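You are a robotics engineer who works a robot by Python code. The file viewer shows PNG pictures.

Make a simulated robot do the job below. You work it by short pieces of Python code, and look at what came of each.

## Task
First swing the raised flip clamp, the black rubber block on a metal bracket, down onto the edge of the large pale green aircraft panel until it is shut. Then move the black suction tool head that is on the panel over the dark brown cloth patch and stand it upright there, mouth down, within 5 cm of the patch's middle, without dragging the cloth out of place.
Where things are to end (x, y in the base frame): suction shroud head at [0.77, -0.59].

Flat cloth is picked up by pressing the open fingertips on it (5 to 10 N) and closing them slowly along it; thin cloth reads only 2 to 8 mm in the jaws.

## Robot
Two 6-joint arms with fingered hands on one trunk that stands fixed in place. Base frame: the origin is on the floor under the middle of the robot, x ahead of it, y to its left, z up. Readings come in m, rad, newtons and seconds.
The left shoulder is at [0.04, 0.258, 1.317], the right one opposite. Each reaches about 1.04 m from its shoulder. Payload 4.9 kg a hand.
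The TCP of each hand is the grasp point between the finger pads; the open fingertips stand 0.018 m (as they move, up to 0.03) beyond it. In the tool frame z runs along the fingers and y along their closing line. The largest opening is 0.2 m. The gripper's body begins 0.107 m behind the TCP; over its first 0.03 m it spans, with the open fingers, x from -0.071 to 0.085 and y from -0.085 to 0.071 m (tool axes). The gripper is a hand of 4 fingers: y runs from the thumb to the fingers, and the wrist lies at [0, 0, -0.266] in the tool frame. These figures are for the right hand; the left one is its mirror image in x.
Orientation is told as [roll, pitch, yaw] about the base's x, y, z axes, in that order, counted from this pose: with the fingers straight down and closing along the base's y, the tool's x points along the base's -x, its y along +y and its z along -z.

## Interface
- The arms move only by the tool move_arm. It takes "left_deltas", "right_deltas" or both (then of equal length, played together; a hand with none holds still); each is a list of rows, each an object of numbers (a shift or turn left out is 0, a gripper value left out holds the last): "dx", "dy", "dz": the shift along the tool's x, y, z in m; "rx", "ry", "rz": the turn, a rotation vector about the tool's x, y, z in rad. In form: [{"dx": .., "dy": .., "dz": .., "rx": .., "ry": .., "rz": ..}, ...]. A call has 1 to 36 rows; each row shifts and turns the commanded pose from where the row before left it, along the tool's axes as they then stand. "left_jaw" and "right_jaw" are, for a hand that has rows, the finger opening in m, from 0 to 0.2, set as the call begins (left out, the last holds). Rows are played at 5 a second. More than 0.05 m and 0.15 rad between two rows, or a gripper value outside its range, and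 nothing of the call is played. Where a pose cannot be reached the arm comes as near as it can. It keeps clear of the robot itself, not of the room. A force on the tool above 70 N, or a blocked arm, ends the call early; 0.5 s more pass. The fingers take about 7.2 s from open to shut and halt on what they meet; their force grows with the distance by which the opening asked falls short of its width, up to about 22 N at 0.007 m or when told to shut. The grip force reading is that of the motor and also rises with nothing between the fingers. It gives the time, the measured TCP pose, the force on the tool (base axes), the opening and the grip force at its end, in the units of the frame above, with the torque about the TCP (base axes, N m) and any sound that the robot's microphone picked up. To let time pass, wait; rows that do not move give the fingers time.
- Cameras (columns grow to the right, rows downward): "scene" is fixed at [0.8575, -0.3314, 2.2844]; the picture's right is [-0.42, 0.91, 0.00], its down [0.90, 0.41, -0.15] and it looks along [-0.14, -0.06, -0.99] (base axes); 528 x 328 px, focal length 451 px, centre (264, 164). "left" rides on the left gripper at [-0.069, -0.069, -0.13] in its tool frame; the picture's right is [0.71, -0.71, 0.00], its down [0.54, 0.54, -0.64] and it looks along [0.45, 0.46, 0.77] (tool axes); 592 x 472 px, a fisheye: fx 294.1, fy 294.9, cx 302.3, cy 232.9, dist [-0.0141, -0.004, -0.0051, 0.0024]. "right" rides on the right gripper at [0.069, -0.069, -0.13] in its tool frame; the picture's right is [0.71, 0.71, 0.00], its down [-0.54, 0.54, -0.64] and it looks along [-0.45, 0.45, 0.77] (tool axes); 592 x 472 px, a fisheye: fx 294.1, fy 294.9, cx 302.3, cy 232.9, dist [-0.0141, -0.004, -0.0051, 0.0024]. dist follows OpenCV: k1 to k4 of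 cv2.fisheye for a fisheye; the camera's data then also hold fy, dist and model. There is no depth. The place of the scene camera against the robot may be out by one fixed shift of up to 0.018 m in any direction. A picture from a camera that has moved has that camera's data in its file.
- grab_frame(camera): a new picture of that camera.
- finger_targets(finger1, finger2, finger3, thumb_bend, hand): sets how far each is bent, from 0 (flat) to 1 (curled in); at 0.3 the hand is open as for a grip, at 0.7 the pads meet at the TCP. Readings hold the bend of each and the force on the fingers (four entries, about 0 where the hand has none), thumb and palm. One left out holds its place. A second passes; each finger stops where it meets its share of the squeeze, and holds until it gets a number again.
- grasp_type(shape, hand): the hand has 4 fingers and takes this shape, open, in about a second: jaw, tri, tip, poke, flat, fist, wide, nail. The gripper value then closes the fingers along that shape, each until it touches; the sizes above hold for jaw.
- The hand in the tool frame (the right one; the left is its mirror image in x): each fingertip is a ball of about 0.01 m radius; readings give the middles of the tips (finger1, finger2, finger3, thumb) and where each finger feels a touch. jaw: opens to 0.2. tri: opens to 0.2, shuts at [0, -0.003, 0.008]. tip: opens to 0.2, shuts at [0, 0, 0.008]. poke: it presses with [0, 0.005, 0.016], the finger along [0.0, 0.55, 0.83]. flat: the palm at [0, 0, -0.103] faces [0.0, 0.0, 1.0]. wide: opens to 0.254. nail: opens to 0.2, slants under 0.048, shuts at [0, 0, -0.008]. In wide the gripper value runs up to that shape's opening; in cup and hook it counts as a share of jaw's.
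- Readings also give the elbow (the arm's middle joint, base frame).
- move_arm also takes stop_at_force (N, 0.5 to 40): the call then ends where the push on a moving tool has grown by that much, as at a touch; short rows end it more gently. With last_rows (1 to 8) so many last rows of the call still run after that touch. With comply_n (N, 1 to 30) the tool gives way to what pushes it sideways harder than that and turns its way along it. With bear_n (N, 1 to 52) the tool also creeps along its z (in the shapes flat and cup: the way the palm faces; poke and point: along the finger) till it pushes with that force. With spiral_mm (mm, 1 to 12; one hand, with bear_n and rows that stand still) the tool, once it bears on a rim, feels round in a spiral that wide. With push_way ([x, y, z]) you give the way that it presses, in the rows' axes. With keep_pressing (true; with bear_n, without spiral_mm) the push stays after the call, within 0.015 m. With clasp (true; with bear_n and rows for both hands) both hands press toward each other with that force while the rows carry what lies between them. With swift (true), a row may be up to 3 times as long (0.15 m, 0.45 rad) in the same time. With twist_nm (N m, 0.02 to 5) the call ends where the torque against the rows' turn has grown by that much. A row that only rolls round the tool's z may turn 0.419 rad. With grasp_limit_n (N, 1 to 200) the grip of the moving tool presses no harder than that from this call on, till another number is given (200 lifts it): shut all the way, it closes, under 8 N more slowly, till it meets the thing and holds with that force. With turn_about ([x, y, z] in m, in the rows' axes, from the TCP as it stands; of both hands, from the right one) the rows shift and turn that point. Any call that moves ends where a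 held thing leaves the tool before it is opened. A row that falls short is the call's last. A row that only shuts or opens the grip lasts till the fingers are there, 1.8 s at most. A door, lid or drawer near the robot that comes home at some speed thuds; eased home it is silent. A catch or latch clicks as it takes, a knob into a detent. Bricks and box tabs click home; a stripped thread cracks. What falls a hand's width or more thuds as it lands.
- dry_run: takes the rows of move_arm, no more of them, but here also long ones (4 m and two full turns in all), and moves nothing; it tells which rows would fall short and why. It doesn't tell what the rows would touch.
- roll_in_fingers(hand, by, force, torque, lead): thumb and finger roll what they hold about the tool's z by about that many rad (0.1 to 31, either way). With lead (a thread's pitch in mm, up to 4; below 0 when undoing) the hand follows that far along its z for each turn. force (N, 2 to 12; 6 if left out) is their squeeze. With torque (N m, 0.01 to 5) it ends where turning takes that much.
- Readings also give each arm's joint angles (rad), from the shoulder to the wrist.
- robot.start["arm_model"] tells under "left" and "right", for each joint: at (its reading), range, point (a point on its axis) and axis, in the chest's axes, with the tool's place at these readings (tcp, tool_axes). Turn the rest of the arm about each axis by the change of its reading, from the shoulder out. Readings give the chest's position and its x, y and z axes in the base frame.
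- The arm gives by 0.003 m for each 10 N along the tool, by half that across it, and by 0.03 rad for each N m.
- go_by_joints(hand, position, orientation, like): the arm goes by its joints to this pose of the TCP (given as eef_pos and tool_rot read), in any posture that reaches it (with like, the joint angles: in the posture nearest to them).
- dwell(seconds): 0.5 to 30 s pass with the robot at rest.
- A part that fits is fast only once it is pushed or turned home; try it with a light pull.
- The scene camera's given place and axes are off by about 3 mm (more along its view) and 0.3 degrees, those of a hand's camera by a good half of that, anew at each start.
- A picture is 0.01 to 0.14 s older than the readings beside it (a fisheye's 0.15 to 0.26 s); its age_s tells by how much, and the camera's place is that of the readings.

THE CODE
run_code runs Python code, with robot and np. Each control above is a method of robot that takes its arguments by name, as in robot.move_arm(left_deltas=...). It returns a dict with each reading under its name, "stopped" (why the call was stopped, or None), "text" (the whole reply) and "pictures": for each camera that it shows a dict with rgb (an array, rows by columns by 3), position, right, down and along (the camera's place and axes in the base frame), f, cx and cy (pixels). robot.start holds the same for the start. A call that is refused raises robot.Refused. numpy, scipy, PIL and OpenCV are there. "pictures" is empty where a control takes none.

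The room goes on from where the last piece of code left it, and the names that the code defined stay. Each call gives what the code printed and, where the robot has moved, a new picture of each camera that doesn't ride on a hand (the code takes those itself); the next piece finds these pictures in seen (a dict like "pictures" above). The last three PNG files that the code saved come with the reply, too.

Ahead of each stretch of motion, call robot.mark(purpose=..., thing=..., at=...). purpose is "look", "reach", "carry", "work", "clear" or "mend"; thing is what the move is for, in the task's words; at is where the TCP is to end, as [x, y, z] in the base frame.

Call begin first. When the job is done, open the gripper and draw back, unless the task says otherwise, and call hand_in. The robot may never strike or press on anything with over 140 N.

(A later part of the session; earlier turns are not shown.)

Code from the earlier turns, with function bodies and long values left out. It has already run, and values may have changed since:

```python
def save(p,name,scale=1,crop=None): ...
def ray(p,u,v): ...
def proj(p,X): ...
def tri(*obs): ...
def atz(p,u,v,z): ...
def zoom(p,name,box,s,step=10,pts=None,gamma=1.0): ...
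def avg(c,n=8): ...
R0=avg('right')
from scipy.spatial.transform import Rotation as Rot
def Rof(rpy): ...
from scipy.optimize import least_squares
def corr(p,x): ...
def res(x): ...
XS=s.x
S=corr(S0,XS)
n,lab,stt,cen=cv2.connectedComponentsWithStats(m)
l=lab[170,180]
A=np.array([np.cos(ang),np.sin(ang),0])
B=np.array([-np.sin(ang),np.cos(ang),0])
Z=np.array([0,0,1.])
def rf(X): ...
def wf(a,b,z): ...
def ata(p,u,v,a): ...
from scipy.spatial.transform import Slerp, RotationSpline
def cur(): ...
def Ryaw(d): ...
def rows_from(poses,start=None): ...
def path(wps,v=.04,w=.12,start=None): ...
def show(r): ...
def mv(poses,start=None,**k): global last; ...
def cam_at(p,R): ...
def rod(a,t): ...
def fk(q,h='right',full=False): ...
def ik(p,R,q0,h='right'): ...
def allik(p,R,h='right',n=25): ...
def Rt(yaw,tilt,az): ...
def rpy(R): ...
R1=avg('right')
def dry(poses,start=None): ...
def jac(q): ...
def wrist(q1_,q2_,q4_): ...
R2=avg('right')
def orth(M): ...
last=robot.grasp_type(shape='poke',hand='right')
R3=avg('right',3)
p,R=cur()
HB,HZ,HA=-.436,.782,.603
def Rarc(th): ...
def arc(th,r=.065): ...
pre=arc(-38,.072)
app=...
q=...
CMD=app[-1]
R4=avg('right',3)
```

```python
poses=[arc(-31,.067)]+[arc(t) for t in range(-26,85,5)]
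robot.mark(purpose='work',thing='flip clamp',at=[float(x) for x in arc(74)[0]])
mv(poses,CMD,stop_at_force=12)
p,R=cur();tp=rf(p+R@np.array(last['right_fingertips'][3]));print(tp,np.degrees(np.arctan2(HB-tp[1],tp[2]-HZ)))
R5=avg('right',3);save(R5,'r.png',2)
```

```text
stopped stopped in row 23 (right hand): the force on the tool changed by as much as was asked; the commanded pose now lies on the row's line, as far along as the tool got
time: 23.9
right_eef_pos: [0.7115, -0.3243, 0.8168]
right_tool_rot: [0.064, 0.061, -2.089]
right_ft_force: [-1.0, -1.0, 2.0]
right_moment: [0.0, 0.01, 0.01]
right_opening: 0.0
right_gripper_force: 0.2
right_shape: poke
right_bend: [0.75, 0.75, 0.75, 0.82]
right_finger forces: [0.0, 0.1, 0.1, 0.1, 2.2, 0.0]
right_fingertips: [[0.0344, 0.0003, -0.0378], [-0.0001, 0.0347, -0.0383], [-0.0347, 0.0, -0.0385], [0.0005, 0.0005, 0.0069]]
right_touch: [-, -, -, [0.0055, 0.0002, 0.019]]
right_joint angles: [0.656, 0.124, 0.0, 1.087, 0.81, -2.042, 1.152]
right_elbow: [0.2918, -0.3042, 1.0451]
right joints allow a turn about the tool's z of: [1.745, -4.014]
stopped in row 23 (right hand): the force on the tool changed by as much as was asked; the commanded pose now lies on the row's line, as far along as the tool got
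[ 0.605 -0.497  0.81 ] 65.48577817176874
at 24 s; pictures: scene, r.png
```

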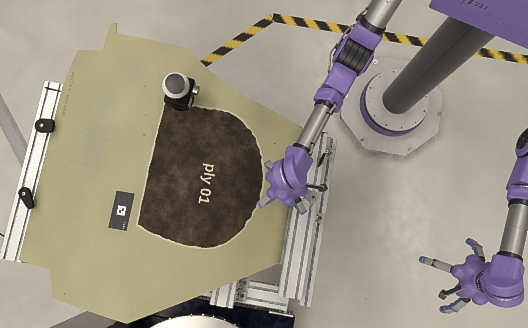

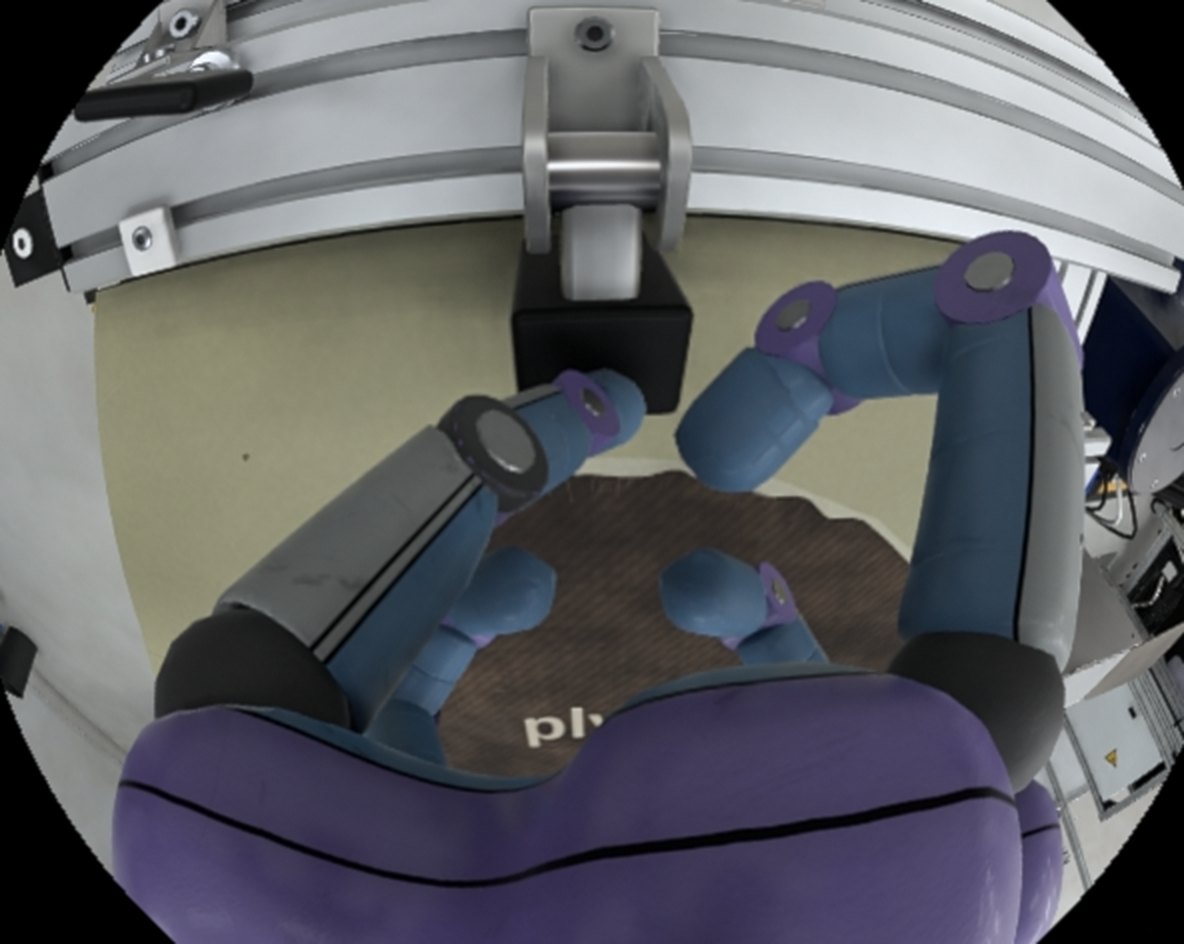

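```python
zoom(R5,'b.png',(235,50,375,220),6,gamma=.55)
print('R4 tnr',rf(tri((R4,531/2,517/2),(R1,386.5,217.5))[0]),'tfr',rf(tri((R4,695/2,508/2),(R1,384.5,241))[0]))
for uv,a in [((513/2,312/2),.579),((691/2,311/2),.627),((679/2,411/2),.627)]:
    X=ata(R5,*uv,a);print(X,rf(atz(R5,*uv,.80)),rf(atz(R5,*uv,.795)))
# dense panel shape from dots/edges
print('dot',rf(tri((R5,246/2-.25,457/2-.25),(R1,448/2-.25,151/2-.25),(R2,687/2-.25,200/2-.25))[0]))
print('corner',rf(tri((R5,97/2,293/2),(R3,704/2,18/2),(R2,765/2,47/2))[0]))
print('corner2',rf(tri((R4,165/2,420/2),(R3,704/2,18/2),(R0,832/2,234/2))[0]))
c0={'tr':(-.417,.854),'tl':(-.477,.863),'bl':(-.490,.830),'br':(-.414,.815)}
for th in (90,95,100):
    t=np.radians(th);pts=[]
    for k,(b,z) in c0.items():
        db,dz=b+.435,z-.783;b2=-.435+db*np.cos(t)-dz*np.sin(t);z2=.783+db*np.sin(t)+dz*np.cos(t)
        print(th,k,round(b2,4),round(z2,4),proj(R5,wf(.579,b2,z2))*2,proj(R5,wf(.627,b2,z2))*2)
zoom(R3,'c.png',(0,115,100,285),6,gamma=.55)
```

```text
R4 tnr [ 0.578 -0.417  0.855] tfr [ 0.627 -0.417  0.857]
[ 0.579 -0.466  0.804] [ 0.579 -0.468  0.8  ] [ 0.578 -0.47   0.795]
[ 0.627 -0.469  0.801] [ 0.627 -0.47   0.8  ] [ 0.629 -0.472  0.795]
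[ 0.627 -0.505  0.798] [ 0.626 -0.504  0.8  ] [ 0.628 -0.507  0.795]
dot [ 0.435 -0.554  0.741]
corner [ 0.357 -0.462  0.716]
corner2 [ 0.357 -0.468  0.724]
90 tr -0.506 0.801 [524.359 427.365] [680.898 419.335]
90 tl -0.515 0.741 [529.584 356.129] [650.12  350.692]
90 bl -0.482 0.728 [525.117 266.645] [648.257 262.194]
90 br -0.467 0.804 [513.12  314.496] [693.528 307.97 ]
95 tr -0.5073 0.7947 [525.093 418.884] [676.826 411.232]
95 tl -0.511 0.7342 [529.256 339.324] [647.952 334.15 ]
95 bl -0.477 0.7241 [524.702 251.537] [647.156 247.281]
95 br -0.4687 0.8011 [514.081 315.68 ] [690.793 309.208]
100 tr -0.508 0.7884 [525.666 409.364] [673.051 402.071]
100 tl -0.5065 0.7277 [528.87  322.242] [646.013 317.316]
100 bl -0.4717 0.7207 [524.246 236.286] [646.245 232.217]
100 br -0.4702 0.7981 [514.956 315.764] [688.127 309.37 ]
at 24 s; pictures: b.png, c.png
```

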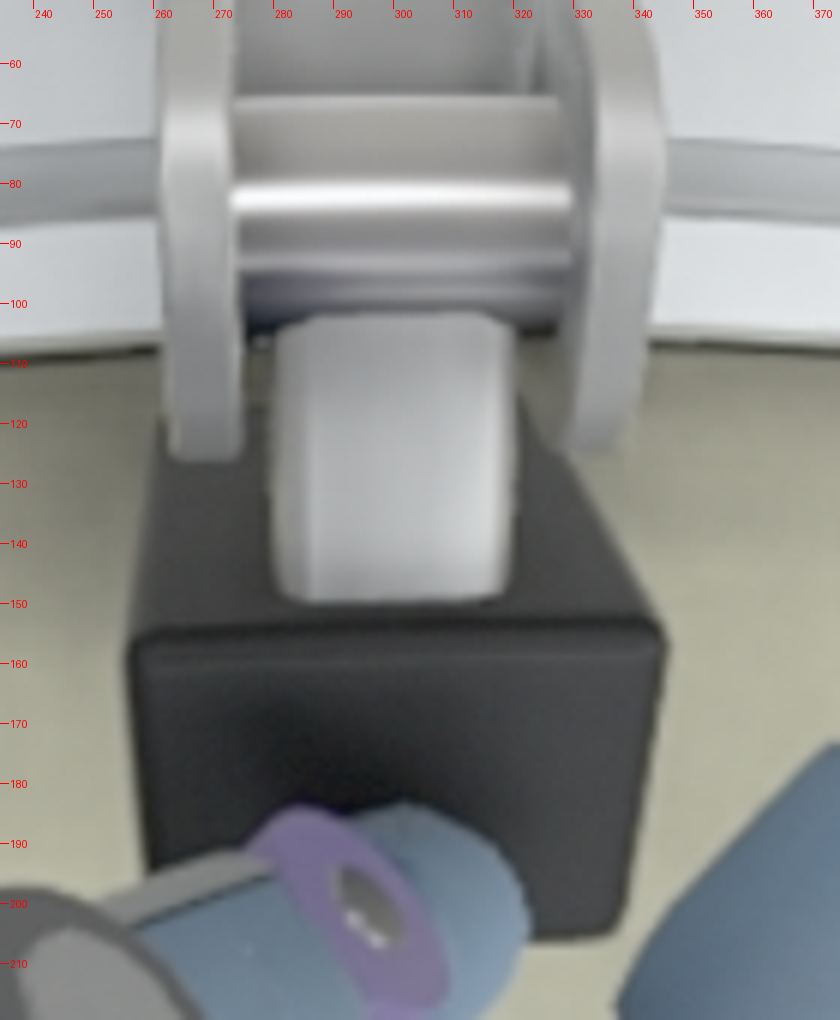

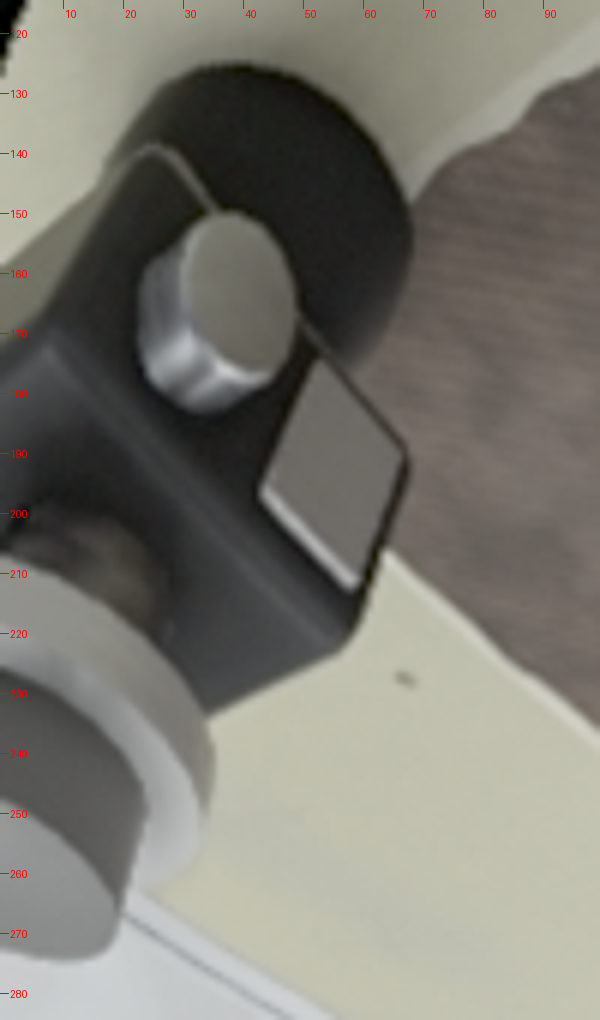

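```python
print('far corner',tri((S,186,106),(R0,145,175),(R3,56,221.5)))
print('near corner',tri((S,192.5,79.5),(R3,8,172.5)))
print('port',tri((S,197.5,90),(R0,161,119),(R3,39.5,163)))
print('label',tri((R0,148,146.5),(R3,43,196)),tri((R0,150.5,168),(R3,58.5,212)))
print('dot3',tri((S,433/3-.33,404/3-.33),(R3,67,227.5),(R1,27/2,456/2)))
def circ_res(p,uvs,c,n,r):
    out=[]
    for uv in uvs:
        o,d=ray(p,*uv);X=o+d*((c-o)@n)/(d@n);out.append(np.linalg.norm(X-c)-r)
    return out
def fitc(data,x0):
    f=lambda x:np.concatenate([circ_res(p,uvs,x[:3],Z,x[3]) for p,uvs in data])
    s=least_squares(f,x0);return s.x,np.abs(s.fun).max()
print('top',fitc([(S,[(164.7,83),(184.3,83),(174.5,73.2),(175,93.3)]),(R3,[(1,248),(10,253),(17,261),(19,268),(13,274),(1,272.5)])],[.56,-.77,.96,.028]))
print('flange',fitc([(S,[(161.5,85),(188.5,85),(175,71.5),(175,98)]),(R3,[(1,217),(15,224),(27,236),(33,250),(29,261)])],[.56,-.77,.93,.04]))
print('base',fitc([(S,[(193.3,98),(191,105),(182,110.3),(173,107.5)]),(R3,[(38,125),(52,128),(63,139),(68,154),(27,128)]),(R0,[(160,95),(167,104),(170,115),(168,126),(162,135)])],[.56,-.77,.79,.04]))
zoom(R2,'a.png',(230,205,310,275),12,gamma=.8)
zoom(R0,'b.png',(215,210,275,285),12,gamma=.8)
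zoom(R4,'c.png',(250,305,350,360),10,gamma=.8)
```

```text
far corner (array([ 0.601, -0.722,  0.893]), [0.0033, 0.0022, 0.0011])
near corner (array([ 0.514, -0.739,  0.893]), [0.0005, 0.0005])
port (array([ 0.533, -0.716,  0.867]), [0.0008, 0.0013, 0.0006])
label (array([ 0.567, -0.726,  0.882]), [0.0006, 0.0006]) (array([ 0.597, -0.722,  0.882]), [0.0006, 0.0006])
dot3 (array([ 0.732, -0.834,  0.793]), [0.0015, 0.0005, 0.001])
top (array([ 0.563, -0.765,  0.962,  0.031]), np.float64(0.0039694639178033675))
flange (array([ 0.563, -0.768,  0.936,  0.043]), np.float64(0.003118004196495487))
base (array([ 0.566, -0.777,  0.788,  0.042]), np.float64(0.0014348342639324205))
at 24 s; pictures: a.png, b.png, c.png
```

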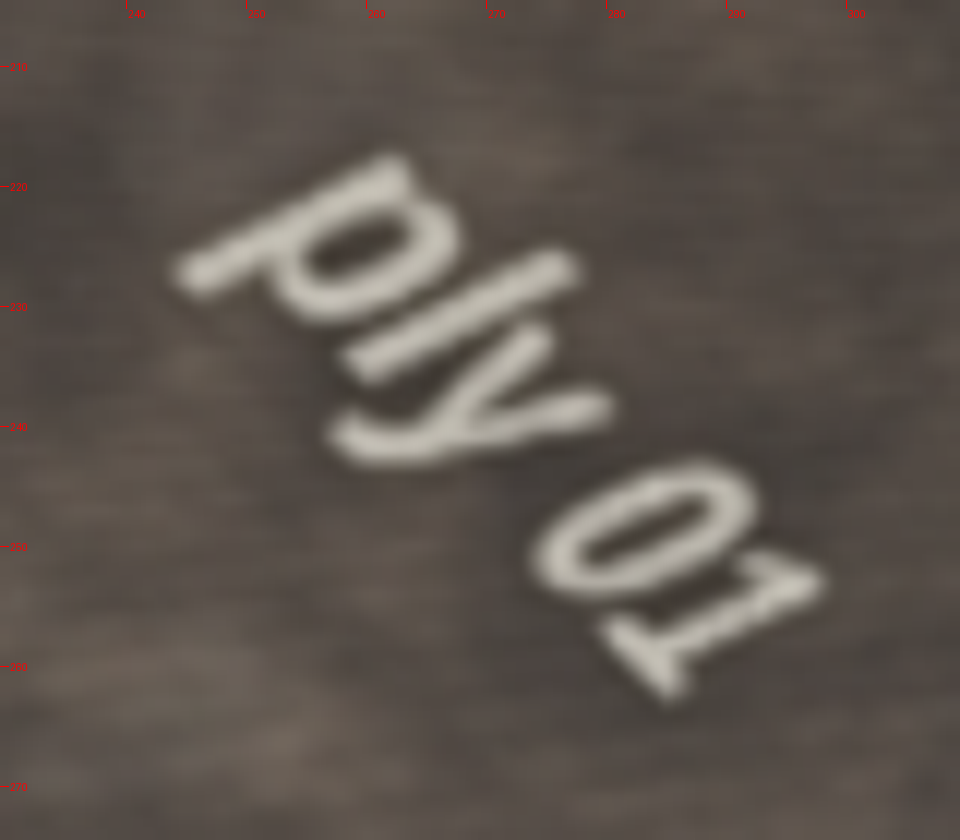

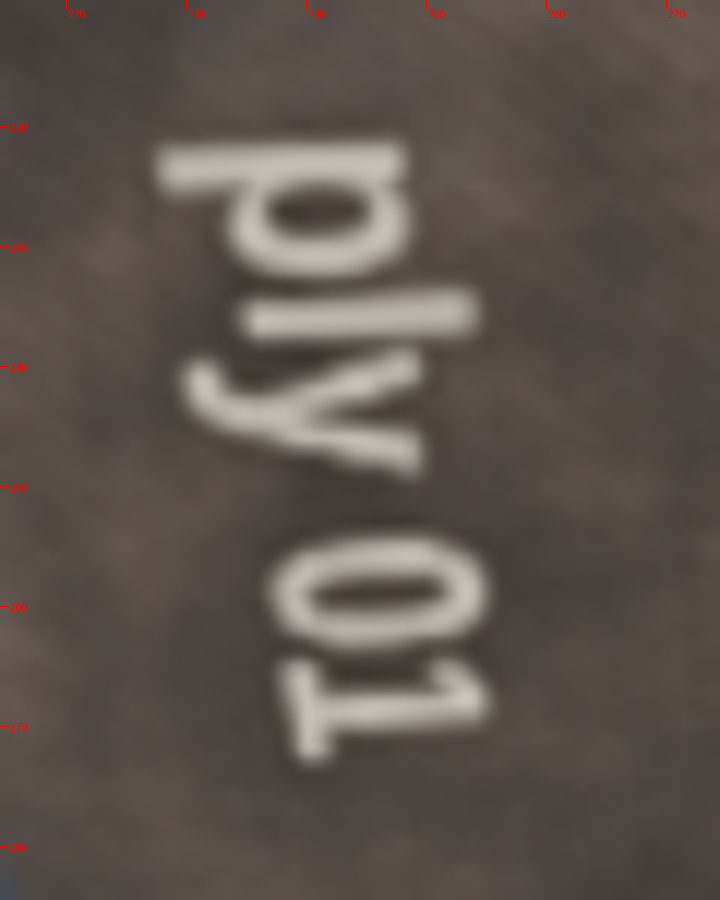

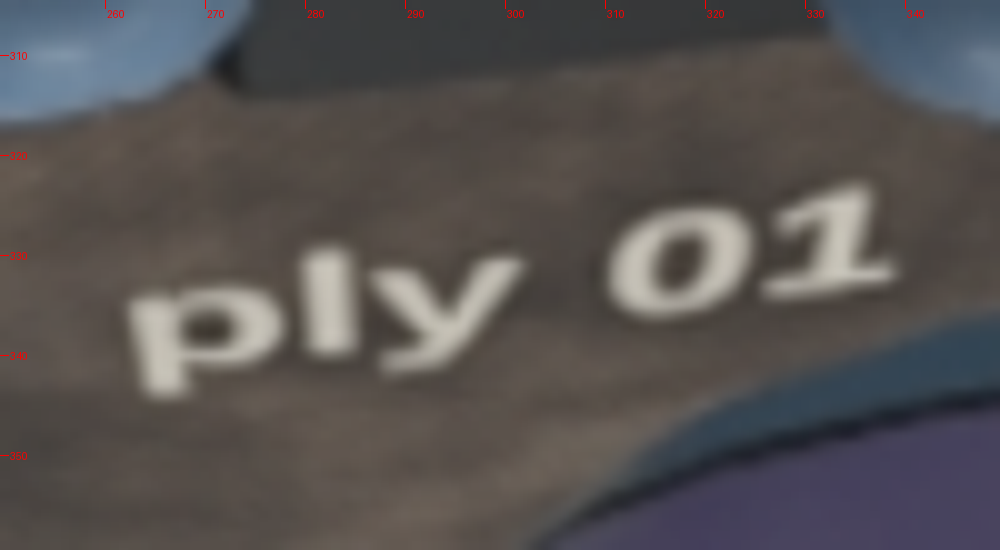

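```python
L=[tri((R2,269.7,226),(R0,240.8,227),(R4,271,337.3)),tri((R2,293,249),(R0,246,259),(R4,317.7,330.7)),tri((R2,255.7,227.3),(R0,228.7,223.5),(R4,266,343.3)),tri((R2,286,226.7),(R0,253,235.5),(R4,282,330))]
for X,e in L: print(X,rf(X),e)
pts=np.array([rf(X) for X,e in L]+[[.435,-.554,.741],[.357,-.465,.72],rf(np.array([.732,-.834,.793])),rf(np.array([.566,-.777,.788])),rf(np.array([.5776,-.9086,.7945]))])
cf=np.polyfit(pts[:,1],pts[:,2],2);print(cf,np.polyval(cf,pts[:,1])-pts[:,2])
for X in ([.566,-.777,0],[.77,-.59,0]):
    b=np.array(X)@B;print(b,np.polyval(cf,b),np.degrees(np.arctan(np.polyval(np.polyder(cf),b))))
# patch centroid on the curved panel
vs,us=np.nonzero(lab==l);W=[]
for u,v in zip(us[::7],vs[::7]):
    z=.78
    for _ in range(3): X=atz(S,u,v,z);z=np.polyval(cf,X@B)
    W.append(X)
W=np.array(W);print('centroid',W.mean(0),'bbox mid',wf(((W@A).min()+(W@A).max())/2,((W@B).min()+(W@B).max())/2,0))
for h in (.09,.13,.16):
  for t in (10,15,20,25,30):
    ng=np.sin(np.radians(7))*B+np.cos(np.radians(7))*Z
    q,e=ik(np.array([.77,-.59,.777])+h*ng,Rt(-79,t,-35),[.8,.6,0,.6,1,-1.8,0])
    q2,e2=ik(np.array([.564,-.77,.79+h]),Rt(-79,t,-45),[.8,.6,0,.6,1,-1.8,0])
    print(h,t,q,round(e,4),q2,round(e2,4))
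```

```text
[ 0.743 -0.579  0.78 ] [ 0.568 -0.752  0.78 ] [0.0107, 0.0098, 0.0018]
[ 0.82  -0.555  0.781] [ 0.648 -0.748  0.781] [0.0112, 0.0102, 0.0018]
[ 0.739 -0.602  0.783] [ 0.557 -0.773  0.783] [0.0105, 0.0096, 0.002]
[ 0.757 -0.554  0.778] [ 0.588 -0.731  0.778] [0.0105, 0.0096, 0.0018]
[-0.291 -0.565  0.52 ] [-0.001 -0.002 -0.001 -0.001  0.002 -0.001  0.     0.004 -0.002]
-0.8970159465546328 0.7920559509646437 -2.4546487821893863
-0.7691869022394913 0.7818248177690184 -6.684984215856141
centroid [ 0.782 -0.595  0.78 ] bbox mid [ 0.775 -0.584  0.   ]
0.09 10 [ 1.21   0.392  0.     0.17   0.521 -1.466 -0.151] 0.0 [ 0.499  0.889  0.     0.996  1.269 -1.822 -0.059] 0.0
0.09 15 [ 0.94   0.405  0.     0.627  0.644 -1.619 -0.027] 0.0 [ 0.377  0.934  0.     1.12   1.262 -1.709 -0.027] 0.0
0.09 20 [ 0.822  0.412  0.     0.809  0.639 -1.6    0.009] 0.0 [ 0.264  0.98   0.     1.224  1.232 -1.584  0.006] 0.0
0.09 25 [ 0.729  0.417  0.     0.94   0.606 -1.548  0.03 ] 0.0 [ 0.158  1.024  0.     1.313  1.18  -1.454  0.047] 0.0
0.09 30 [ 0.65   0.419  0.     1.043  0.555 -1.479  0.045] 0.0 [ 0.059  1.066  0.     1.388  1.106 -1.327  0.102] 0.0
0.13 10 [ 1.069  0.406  0.     0.517  0.684 -1.746 -0.003] 0.0 [ 0.516  0.927  0.     1.05   1.341 -1.92   0.008] 0.0
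0.13 15 [ 0.926  0.415  0.     0.75   0.714 -1.763  0.049] 0.0 [ 0.393  0.979  0.     1.171  1.335 -1.795  0.032] 0.0
0.13 20 [ 0.823  0.423  0.     0.906  0.7   -1.729  0.074] 0.0 [ 0.274  1.035  0.     1.275  1.308 -1.658  0.059] 0.0
0.13 25 [ 0.736  0.429  0.     1.028  0.663 -1.671  0.086] 0.0 [ 0.158  1.094  0.     1.364  1.262 -1.514  0.096] 0.0
0.13 30 [ 0.66   0.432  0.     1.126  0.61  -1.598  0.094] 0.0 [ 0.045  1.153  0.     1.441  1.195 -1.37   0.151] 0.0
0.16 10 [ 1.056  0.411  0.     0.615  0.745 -1.862  0.062] 0.0 [ 0.54   0.95   0.     1.081  1.391 -1.995  0.055] 0.0
0.16 15 [ 0.931  0.421  0.     0.816  0.762 -1.861  0.101] 0.0 [ 0.414  1.008  0.     1.201  1.386 -1.862  0.073] 0.0
0.16 20 [ 0.834  0.429  0.     0.963  0.743 -1.82   0.119] 0.0 [ 0.29   1.072  0.     1.304  1.363 -1.715  0.095] 0.0
0.16 25 [ 0.75   0.435  0.     1.08   0.705 -1.759  0.127] 0.0 [ 0.166  1.143  0.     1.394  1.322 -1.558  0.128] 0.0
0.16 30 [ 0.675  0.44   0.     1.177  0.65  -1.684  0.13 ] 0.0 [ 0.038  1.221  0.     1.473  1.263 -1.395  0.183] 0.0
at 24 s; pictures: none, as the robot has not moved
```

```python
L=[tri((R2,259.7,226),(R0,240.8,227),(R4,271,337.3)),tri((R2,283,249),(R0,246,259),(R4,317.7,330.7)),tri((R2,245.7,227.3),(R0,228.7,223.5),(R4,266,343.3)),tri((R2,276,226.7),(R0,253,235.5),(R4,282,330))]
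for X,e in L: print(X,rf(X),e)
def Rb(deg): return Rot.from_rotvec(A*np.radians(-deg)).as_matrix()   # lean toward +B
RG=Rb(2.5)@Rt(-79,12,11)
G=np.array([.564,-.772,.866])-.008*RG[:,2]
above=G+np.array([-.012,.012,.145])
p0=cur()[0]
pp=path([(p0+[-.012,-.012,.06],Rt(-115,7,15)),([.62,-.55,1.0],Rt(-95,14,5)),(above,RG)],v=.042)
q=np.array(last['right_joint angles'])
for a,b in pp:
    q,e=ik(a,b,q);print(a,q,round(e,4))
r=dry(pp)
print(max(np.linalg.norm([x['dx'],x['dy'],x['dz']]) for x in rows_from(pp)))
if 'every row is in reach' in r['text'] and q[1]<1.35:
    robot.mark(purpose='reach',thing='black suction tool head',at=[float(x) for x in G])
    mv(pp);print(above)
    last=robot.grasp_type(shape='jaw',hand='right')
    R6=avg('right');save(R6,'r.png',2)
```

```text
[ 0.744 -0.588  0.778] [ 0.566 -0.76   0.778] [0.0018, 0.0015, 0.0006]
[ 0.822 -0.564  0.777] [ 0.648 -0.757  0.777] [0.002, 0.0012, 0.001]
[ 0.739 -0.611  0.781] [ 0.556 -0.781  0.781] [0.0021, 0.0017, 0.0006]
[ 0.758 -0.562  0.775] [ 0.587 -0.739  0.775] [0.002, 0.0016, 0.0006]
[ 0.709 -0.326  0.832] [ 0.652  0.13   0.     1.135  0.85  -2.097  1.165] 0.0
[ 0.703 -0.332  0.863] [ 0.639  0.152  0.     1.23   0.941 -2.203  1.194] 0.0
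[ 0.694 -0.345  0.893] [ 0.622  0.19   0.     1.329  1.048 -2.306  1.211] 0.0
[ 0.682 -0.369  0.92 ] [ 0.605  0.254  0.     1.411  1.167 -2.389  1.219] 0.0
[ 0.67  -0.402  0.944] [ 0.59   0.345  0.     1.474  1.297 -2.444  1.21 ] 0.0
[ 0.657 -0.441  0.965] [ 0.572  0.457  0.     1.518  1.418 -2.453  1.171] 0.0
[ 0.643 -0.482  0.982] [ 0.548  0.581  0.     1.541  1.514 -2.412  1.092] 0.0
[ 0.629 -0.523  0.994] [ 0.516  0.707  0.     1.545  1.582 -2.327  0.977] 0.0
[ 0.616 -0.561  1.002] [ 0.481  0.819  0.     1.532  1.631 -2.234  0.847] 0.0
[ 0.603 -0.598  1.007] [ 0.462  0.907  0.     1.493  1.673 -2.176  0.724] 0.0
[ 0.591 -0.636  1.012] [ 0.445  0.986  0.     1.441  1.708 -2.12   0.589] 0.0
[ 0.578 -0.675  1.015] [ 0.435  1.051  0.     1.375  1.733 -2.071  0.445] 0.0
[ 0.565 -0.715  1.018] [ 0.438  1.099  0.     1.292  1.745 -2.035  0.294] 0.0
[ 0.555 -0.746  1.019] [ 0.455  1.121  0.     1.218  1.742 -2.018  0.176] 0.0
[ 0.55  -0.76   1.019] [ 0.468  1.126  0.     1.179  1.736 -2.012  0.119] 0.0
every row is in reach
right fingertips at the last pose, as now bent (base frame): [[0.534, -0.726, 1.053], [0.574, -0.753, 1.063], [0.546, -0.793, 1.057], [0.551, -0.759, 1.011]]
0.04672897422540659
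stopped None
time: 27.3
right_eef_pos: [0.5495, -0.761, 1.0185]
right_tool_rot: [0.211, -0.038, -1.38]
right_ft_force: [-0.5, -0.5, 1.3]
right_moment: [0.01, 0.07, 0.0]
right_opening: 0.0
right_gripper_force: 0.2
right_shape: poke
right_bend: [0.75, 0.75, 0.75, 0.8]
right_finger forces: [0.0, 0.0, 0.0, 0.0, 0.1, 0.0]
right_fingertips: [[0.0344, 0.0003, -0.0378], [-0.0001, 0.0347, -0.0383], [-0.0347, 0.0, -0.0385], [-0.0009, 0.0003, 0.0078]]
right_joint angles: [0.469, 1.126, 0.0, 1.171, 1.742, -2.016, 0.119]
right_elbow: [0.1414, -0.5951, 1.1862]
right joints allow a turn about the tool's z of: [2.793, -3.142]
[ 0.55  -0.76   1.019]
at 28 s; pictures: scene, r.png
```

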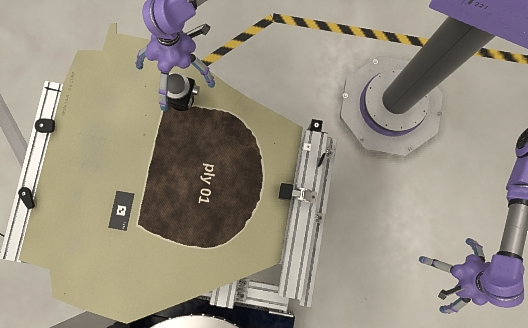

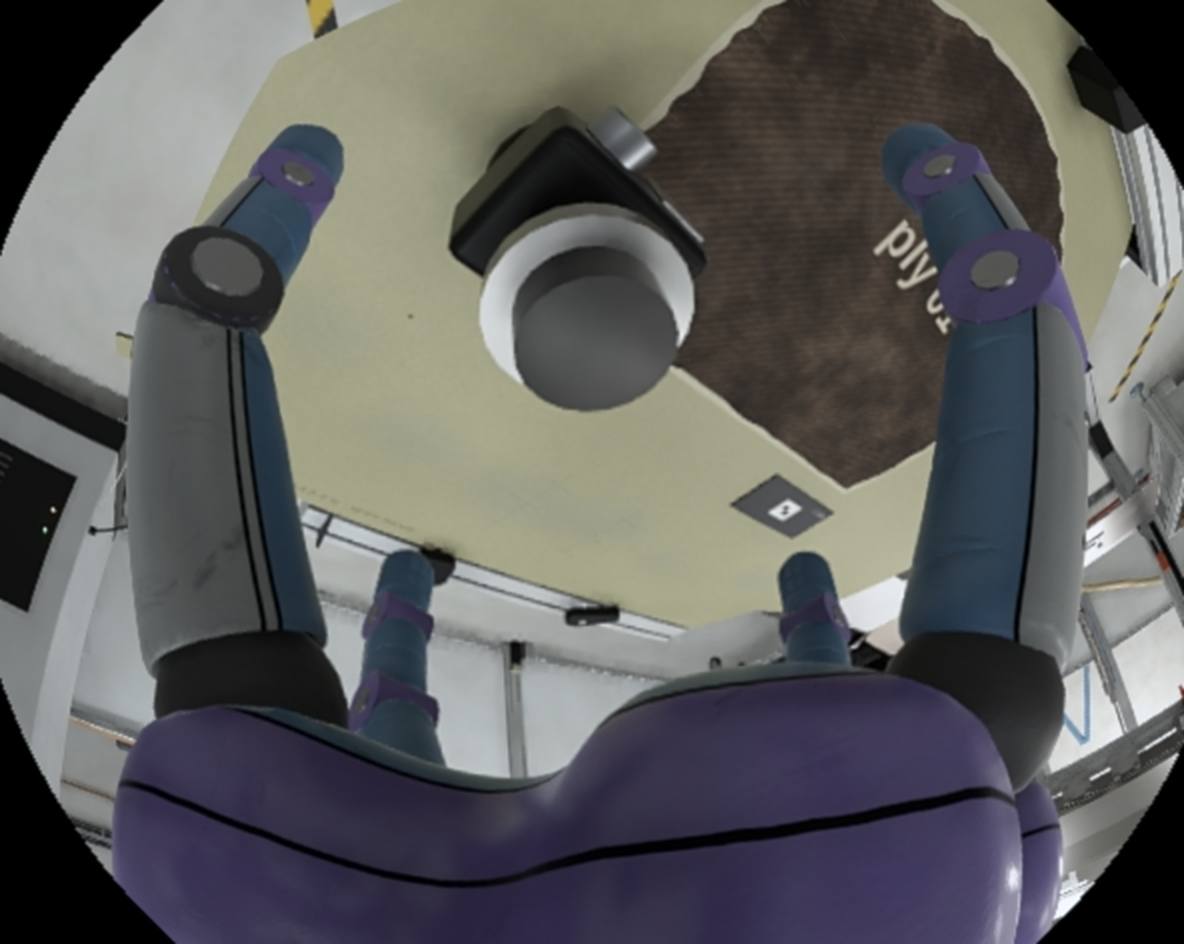

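```python
show(last)
print('near corner top',tri((S,192.5,79.5),(R3,8,172.5),(R6,568/2,127/2)))
print('near corner bot',tri((R3,25,138.5),(R6,559/2,107/2)))
print('far corner',tri((R0,145,175),(R3,56,221.5),(R6,705/2,262/2)))
print('near -B corner',atz(R6,449/2,246/2,.896))
print('port',tri((R0,161,119),(R3,39.5,163),(R6,634/2,128/2)))
h=lambda L:[(u/2,v/2) for u,v in L]
print('top',fitc([(R6,h([(515,345),(677,340),(590,410),(597,276),(535,392),(660,381)])),(R3,[(1,248),(10,253),(17,261),(19,268),(13,274),(1,272.5)]),(S,[(164.7,83),(184.3,83),(174.5,73.2),(175,93.3)])],[.56,-.77,.96,.028]))
HC=np.array([.565,-.777,.790]);RH=Rb(2.7)@Rot.from_euler('z',11,degrees=True).as_matrix()
def model(HC,RH):
    P=[]
    for z,r in ((0,.042),(.146,.042),(.172,.03)):
        P+=[[r*np.cos(t),r*np.sin(t),z] for t in np.linspace(0,6.28,24)]
    for z in (.056,.105):
        for s in np.linspace(-1,1,9): P+=[[.046*s,.039,z],[.046*s,-.039,z],[.046,.039*s,z],[-.046,.039*s,z]]
    return [HC+RH@np.array(x) for x in P]
zoom(R6,'a.png',(210,40,370,215),6,gamma=.6,pts=model(HC,RH))
zoom(R3,'c.png',(0,115,100,285),6,gamma=.55,pts=model(HC,RH))
zoom(R6,'b.png',(510,5,592,90),10,gamma=.55)
```

```text
stopped None
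time: 28.2
right_eef_pos: [0.5492, -0.7613, 1.0181]
right_tool_rot: [0.211, -0.039, -1.384]
right_ft_force: [0.0, -0.4, -0.2]
right_moment: [-0.03, 0.01, -0.04]
right_opening: 0.1931
right_gripper_force: 0.1
right_shape: jaw
right_bend: [0.3, 0.3, 0.3, 0.32]
right_finger forces: [0.1, 0.0, 0.1, 0.0, 0.0, 0.0]
right_fingertips: [[0.1098, 0.0003, 0.0083], [0.0002, 0.1095, 0.0102], [-0.1087, 0.0, 0.0095], [0.0004, -0.1067, 0.0092]]
right_joint angles: [0.466, 1.127, 0.0, 1.175, 1.74, -2.012, 0.12]
right_elbow: [0.1401, -0.5966, 1.1886]
near corner top (array([ 0.513, -0.737,  0.894]), [0.0022, 0.001, 0.0028])
near corner bot (array([ 0.511, -0.739,  0.846]), [0.002, 0.002])
far corner (array([ 0.6  , -0.722,  0.895]), [0.0015, 0.001, 0.0014])
near -B corner [ 0.522 -0.807  0.896]
port (array([ 0.534, -0.716,  0.868]), [0.0018, 0.0009, 0.0019])
top (array([ 0.564, -0.765,  0.962,  0.031]), np.float64(0.003988661913228345))
at 28 s; pictures: a.png, c.png, b.png
```

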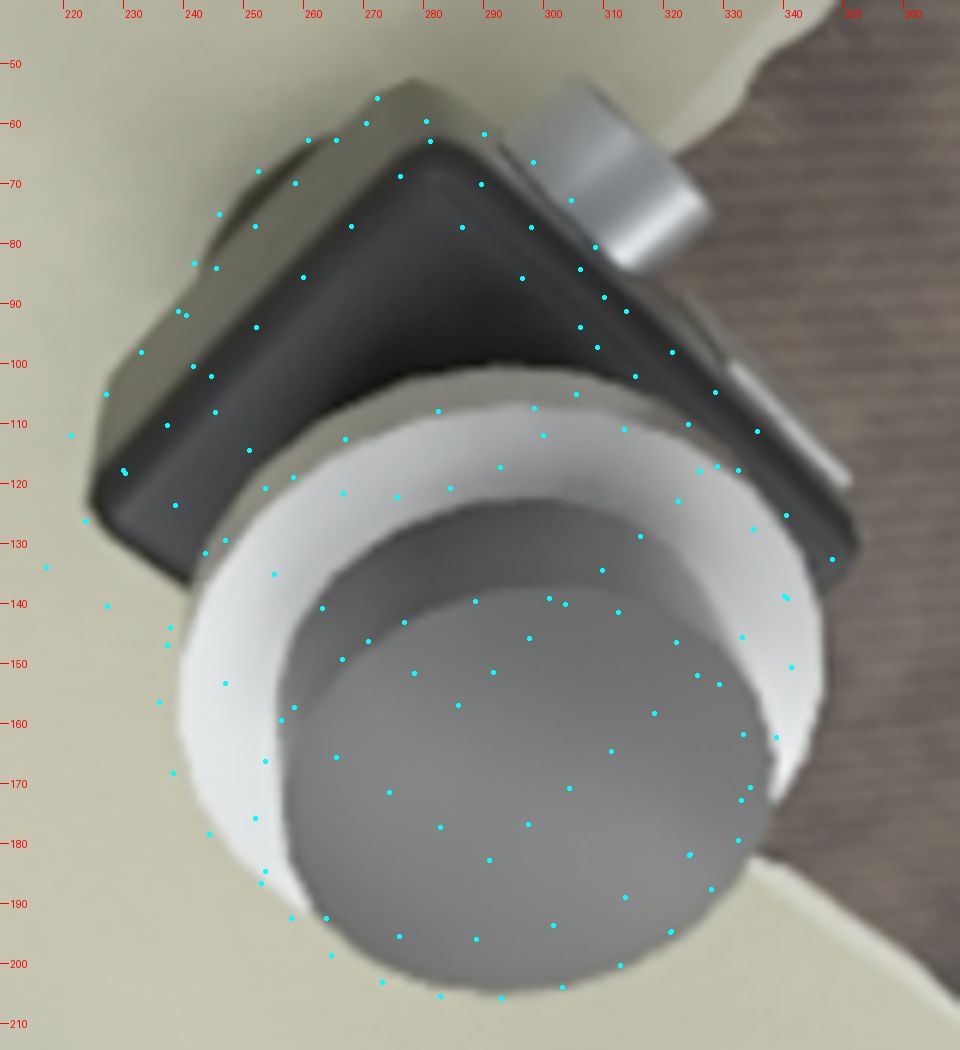

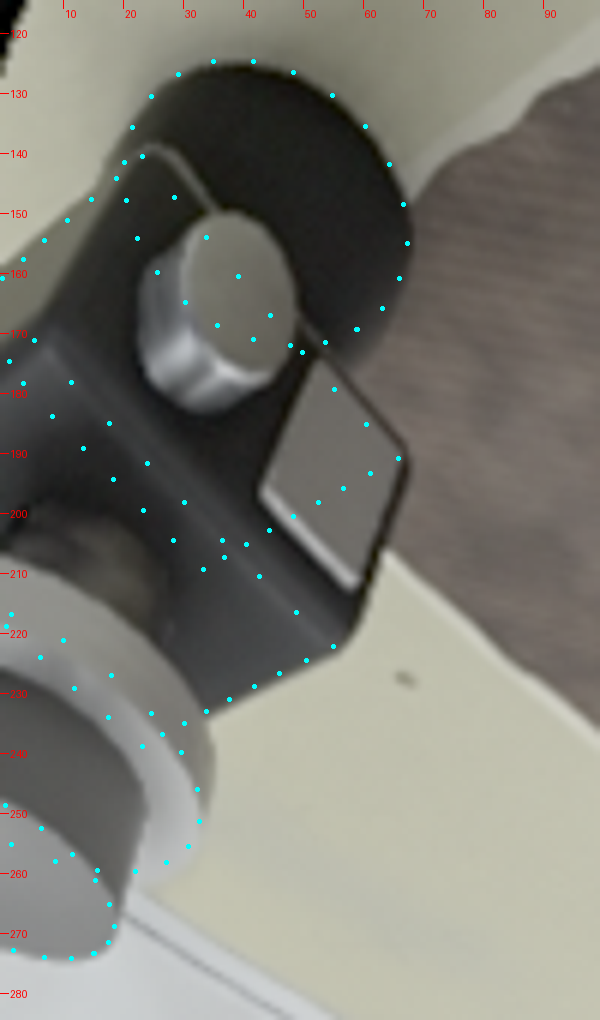

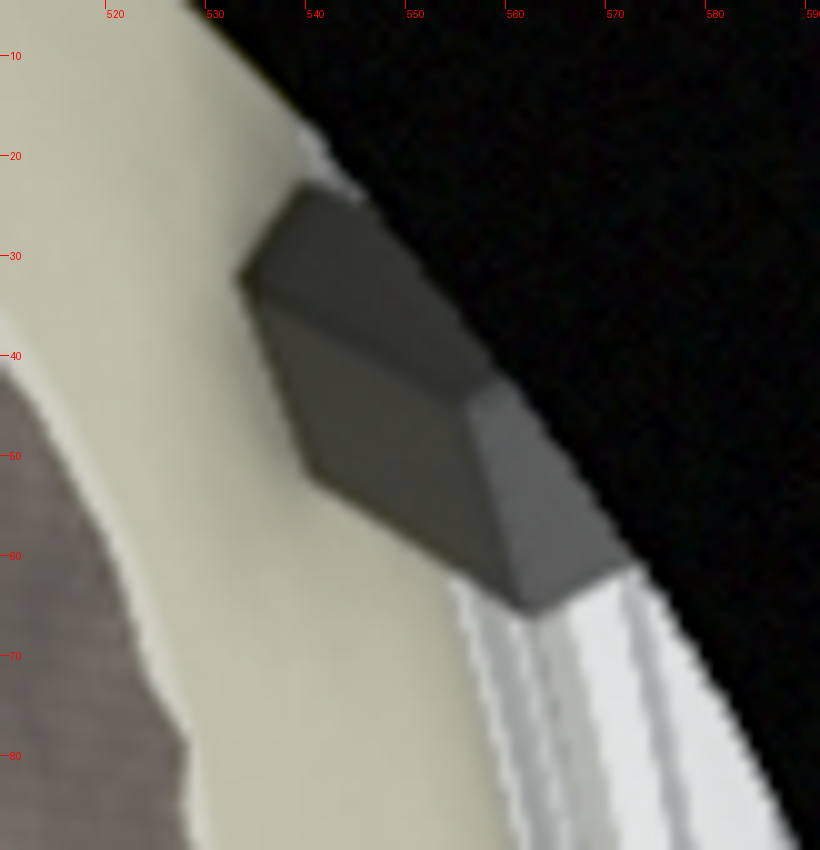

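```python
ax=np.array([np.cos(np.radians(10.5)),np.sin(np.radians(10.5)),0])
RG=Rb(2.7)@Rt(-82,12,10.5)
G=np.array([.563,-.769,.873])+.008*ax-.008*RG[:,2]
robot.mark(purpose='reach',thing='black suction tool head',at=[float(x) for x in G])
pp=path([(G,RG)],v=.024)
mv(pp,right_jaw=.14);print(G)
R7=avg('right',3);save(R7,'r.png',2)
```

```text
stopped None
time: 30.5
right_eef_pos: [0.5675, -0.7654, 0.8808]
right_tool_rot: [0.212, -0.042, -1.424]
right_ft_force: [-0.6, 0.0, -0.1]
right_moment: [-0.01, -0.02, 0.02]
right_opening: 0.1395
right_gripper_force: 0.0
right_shape: jaw
right_bend: [0.42, 0.42, 0.42, 0.42]
right_finger forces: [0.1, 0.0, 0.1, 0.1, 0.0, 0.0]
right_fingertips: [[0.0797, 0.0006, 0.0077], [0.0005, 0.0796, 0.0081], [-0.0787, -0.0002, 0.0077], [0.0004, -0.0802, 0.0086]]
right_joint angles: [0.463, 0.939, 0.0, 0.972, 1.435, -1.738, -0.093]
right_elbow: [0.1678, -0.5578, 1.1344]
right joints allow a turn about the tool's z of: [2.967, -2.793]
[ 0.569 -0.767  0.881]
at 30 s; pictures: scene, r.png
```

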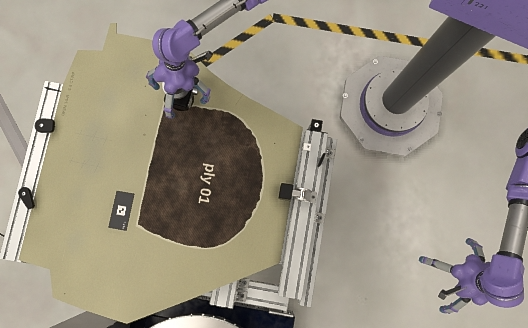

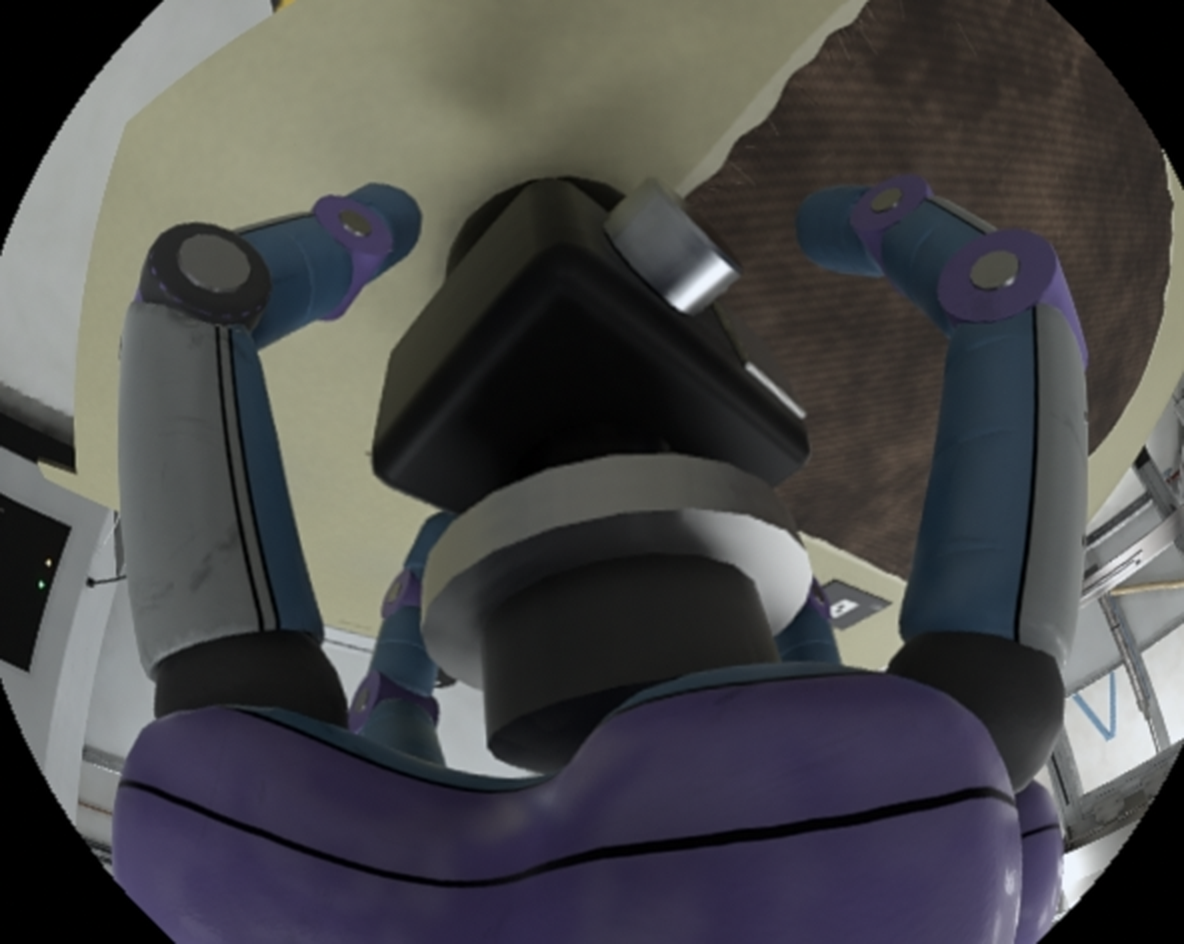

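```python
p,R=cur()
X,e=tri((R7,738/2,277/2),(R6,656/2,150/2));print(R.T@(X-p),e)
X2,e=tri((R7,686/2,314/2),(R6,627/2,170/2));print(R.T@(X2-p),e)
print(R.T@(np.array([.534,-.716,.868])-p))
last=robot.move_arm(right_deltas=[{'dx':0.}]*14,right_jaw=0.0);show(last)
R8=avg('right',3);save(R8,'r.png',2)
```

```text
[ 0.056 -0.013 -0.006] [0.0002, 0.0002]
[ 0.041 -0.015 -0.006] [0.0006, 0.0006]
[ 0.054 -0.028  0.005]
stopped None
time: 36.2
right_eef_pos: [0.5685, -0.7647, 0.8802]
right_tool_rot: [0.21, -0.044, -1.424]
right_ft_force: [0.3, -0.8, -0.3]
right_mean force: [0.45, -0.07, 0.11]
right_moment: [-0.09, 0.12, 0.06]
right_opening: 0.0925
right_gripper_force: 22.0
right_shape: jaw
right_bend: [0.56, 0.53, 0.55, 0.49]
right_finger forces: [18.8, 19.6, 20.9, 0.0, 19.2, 0.1]
right_fingertips: [[0.046, 0.0002, 0.0085], [0.0001, 0.0531, 0.008], [-0.0466, -0.0006, 0.0073], [-0.0002, -0.0617, 0.0082]]
right_touch: [[0.0394, 0.001, 0.0086], [-0.0001, 0.0468, 0.006], [-0.0411, -0.0006, 0.0073], [0.0001, -0.0569, 0.0093]]
right_joint angles: [0.464, 0.939, 0.0, 0.972, 1.431, -1.74, -0.093]
right_elbow: [0.1678, -0.5578, 1.1344]
right joints allow a turn about the tool's z of: [2.967, -2.793]
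at 36 s; pictures: scene, r.png
```

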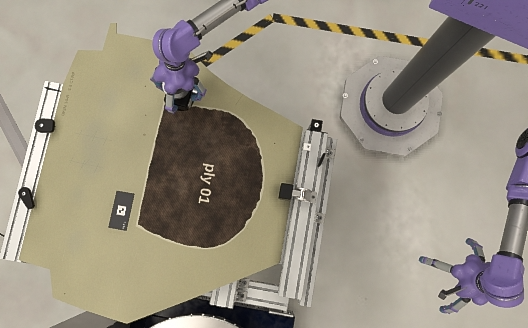

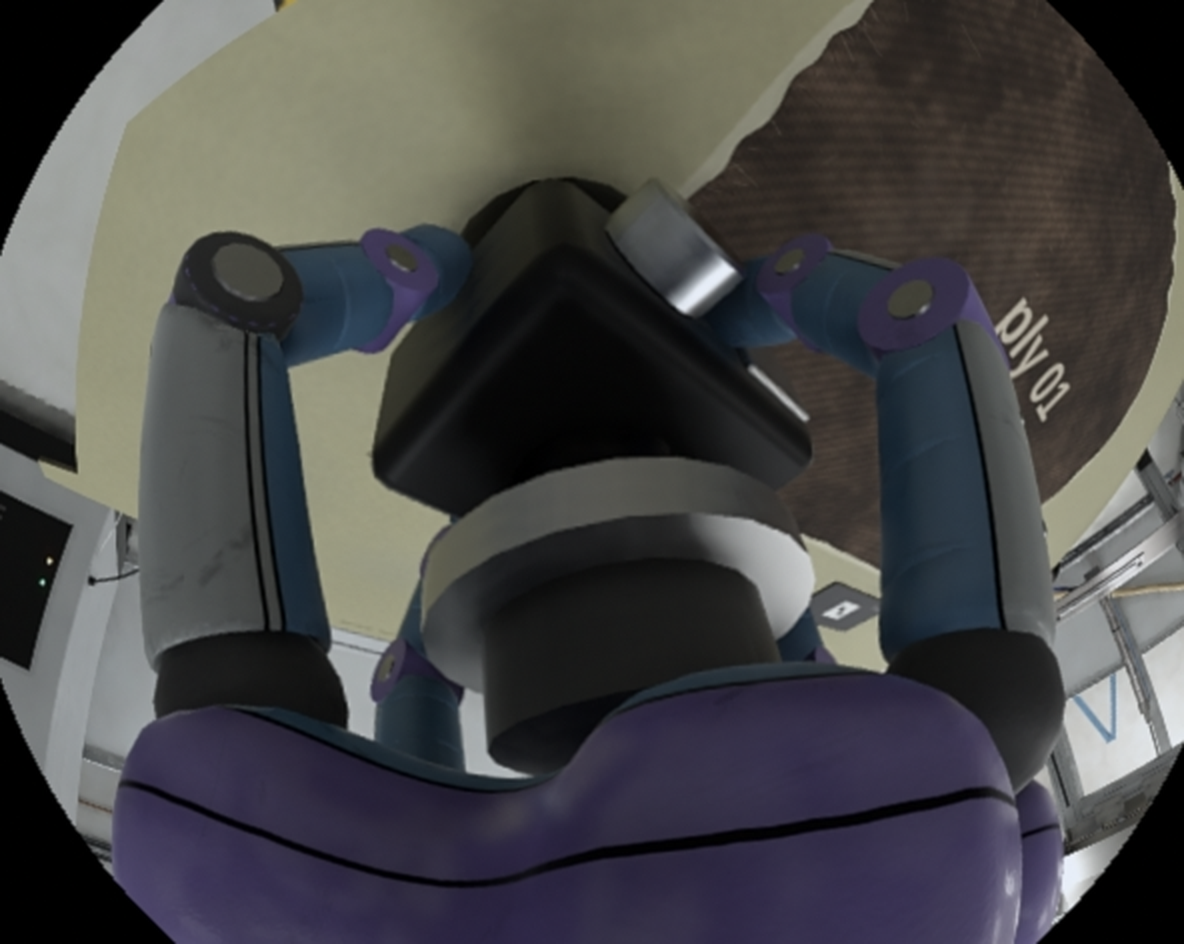

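```python
pg,Rg=cur();HC=np.array([.565,-.775,.790])
off=Rg.T@(HC-pg)
T=np.array([.773,-.595,.780]);RT=Rb(6.9)@Rot.from_euler('z',-10,degrees=True).as_matrix()@Rb(-2.7)@Rg
PT=T-RT@off;nT=Rb(6.9)@Z
print(PT,ik(PT-.01*nT,RT,last['right_joint angles']))
pp=path([(pg+[0,0.001,.035],Rg),((pg+PT)/2+[0,0,.06],Slerp([0,1],Rot.from_matrix([Rg,RT]))(.5).as_matrix()),(PT+.022*nT,RT)],v=.026)
q=np.array(last['right_joint angles'])
for a,b in pp:
    q,e=ik(a,b,q);print(a+b@off,q,round(e,4))
r=dry(pp+[(PT-.01*nT,RT)])
if 'every row is in reach' in r['text']:
    robot.mark(purpose='carry',thing='black suction tool head',at=[float(x) for x in PT])
    mv(pp)
    R9=avg('right',3);save(R9,'r.png',2)
```

```text
[ 0.776 -0.579  0.869] (array([ 0.991,  0.408,  0.   ,  0.52 ,  0.638, -1.532,  0.118]), np.float64(3.649427525148488e-12))
[ 0.565 -0.775  0.8  ] [ 0.47   0.947  0.     0.986  1.445 -1.764 -0.073] 0.0
[ 0.565 -0.774  0.82 ] [ 0.474  0.968  0.     1.017  1.479 -1.807 -0.035] 0.0
[ 0.568 -0.771  0.829] [ 0.476  0.972  0.     1.04   1.484 -1.826 -0.   ] 0.0
[ 0.58  -0.761  0.835] [ 0.503  0.944  0.     1.056  1.453 -1.85   0.046] 0.0
[ 0.6   -0.744  0.839] [ 0.552  0.893  0.     1.059  1.396 -1.882  0.094] 0.0
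[ 0.623 -0.724  0.842] [ 0.611  0.828  0.     1.049  1.324 -1.909  0.135] 0.0
[ 0.647 -0.704  0.844] [ 0.668  0.762  0.     1.028  1.247 -1.925  0.167] 0.0
[ 0.668 -0.686  0.845] [ 0.716  0.705  0.     1.003  1.174 -1.928  0.191] 0.0
[ 0.685 -0.671  0.844] [ 0.754  0.656  0.     0.975  1.108 -1.919  0.206] 0.0
[ 0.703 -0.655  0.84 ] [ 0.791  0.607  0.     0.938  1.037 -1.896  0.214] 0.0
[ 0.72  -0.64   0.834] [ 0.827  0.558  0.     0.891  0.961 -1.861  0.216] 0.0
[ 0.737 -0.625  0.825] [ 0.865  0.511  0.     0.831  0.882 -1.812  0.212] 0.0
[ 0.754 -0.609  0.815] [ 0.907  0.466  0.     0.756  0.798 -1.75   0.204] 0.0
[ 0.766 -0.598  0.806] [ 0.944  0.432  0.     0.685  0.733 -1.692  0.194] 0.0
[ 0.772 -0.592  0.802] [ 0.963  0.417  0.     0.647  0.7   -1.661  0.189] 0.0
every row is in reach
right fingertips at the last pose, as now bent (base frame): [[0.78, -0.538, 0.848], [0.83, -0.584, 0.866], [0.777, -0.63, 0.858], [0.718, -0.583, 0.839]]
stopped None
time: 39.7
right_eef_pos: [0.7757, -0.5783, 0.8917]
right_tool_rot: [0.24, -0.106, -1.601]
right_ft_force: [0.3, 0.8, -8.0]
right_moment: [0.02, -0.03, 0.01]
right_opening: 0.0925
right_gripper_force: 21.7
right_shape: jaw
right_bend: [0.56, 0.53, 0.55, 0.49]
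right_finger forces: [18.2, 19.1, 20.4, 0.0, 19.8, 0.0]
right_fingertips: [[0.046, 0.0002, 0.0085], [-0.0012, 0.0533, 0.0084], [-0.0468, -0.0005, 0.008], [-0.0002, -0.0617, 0.0082]]
right_touch: [[0.0398, 0.0002, 0.0084], [-0.0011, 0.0459, 0.0061], [-0.0411, -0.0005, 0.0077], [-0.0005, -0.0561, 0.0087]]
right_joint angles: [0.97, 0.419, 0.0, 0.634, 0.703, -1.656, 0.182]
right_elbow: [0.3378, -0.4124, 1.1498]
right joints allow a turn about the tool's z of: [2.793, -3.142]
at 40 s; pictures: scene, r.png
```

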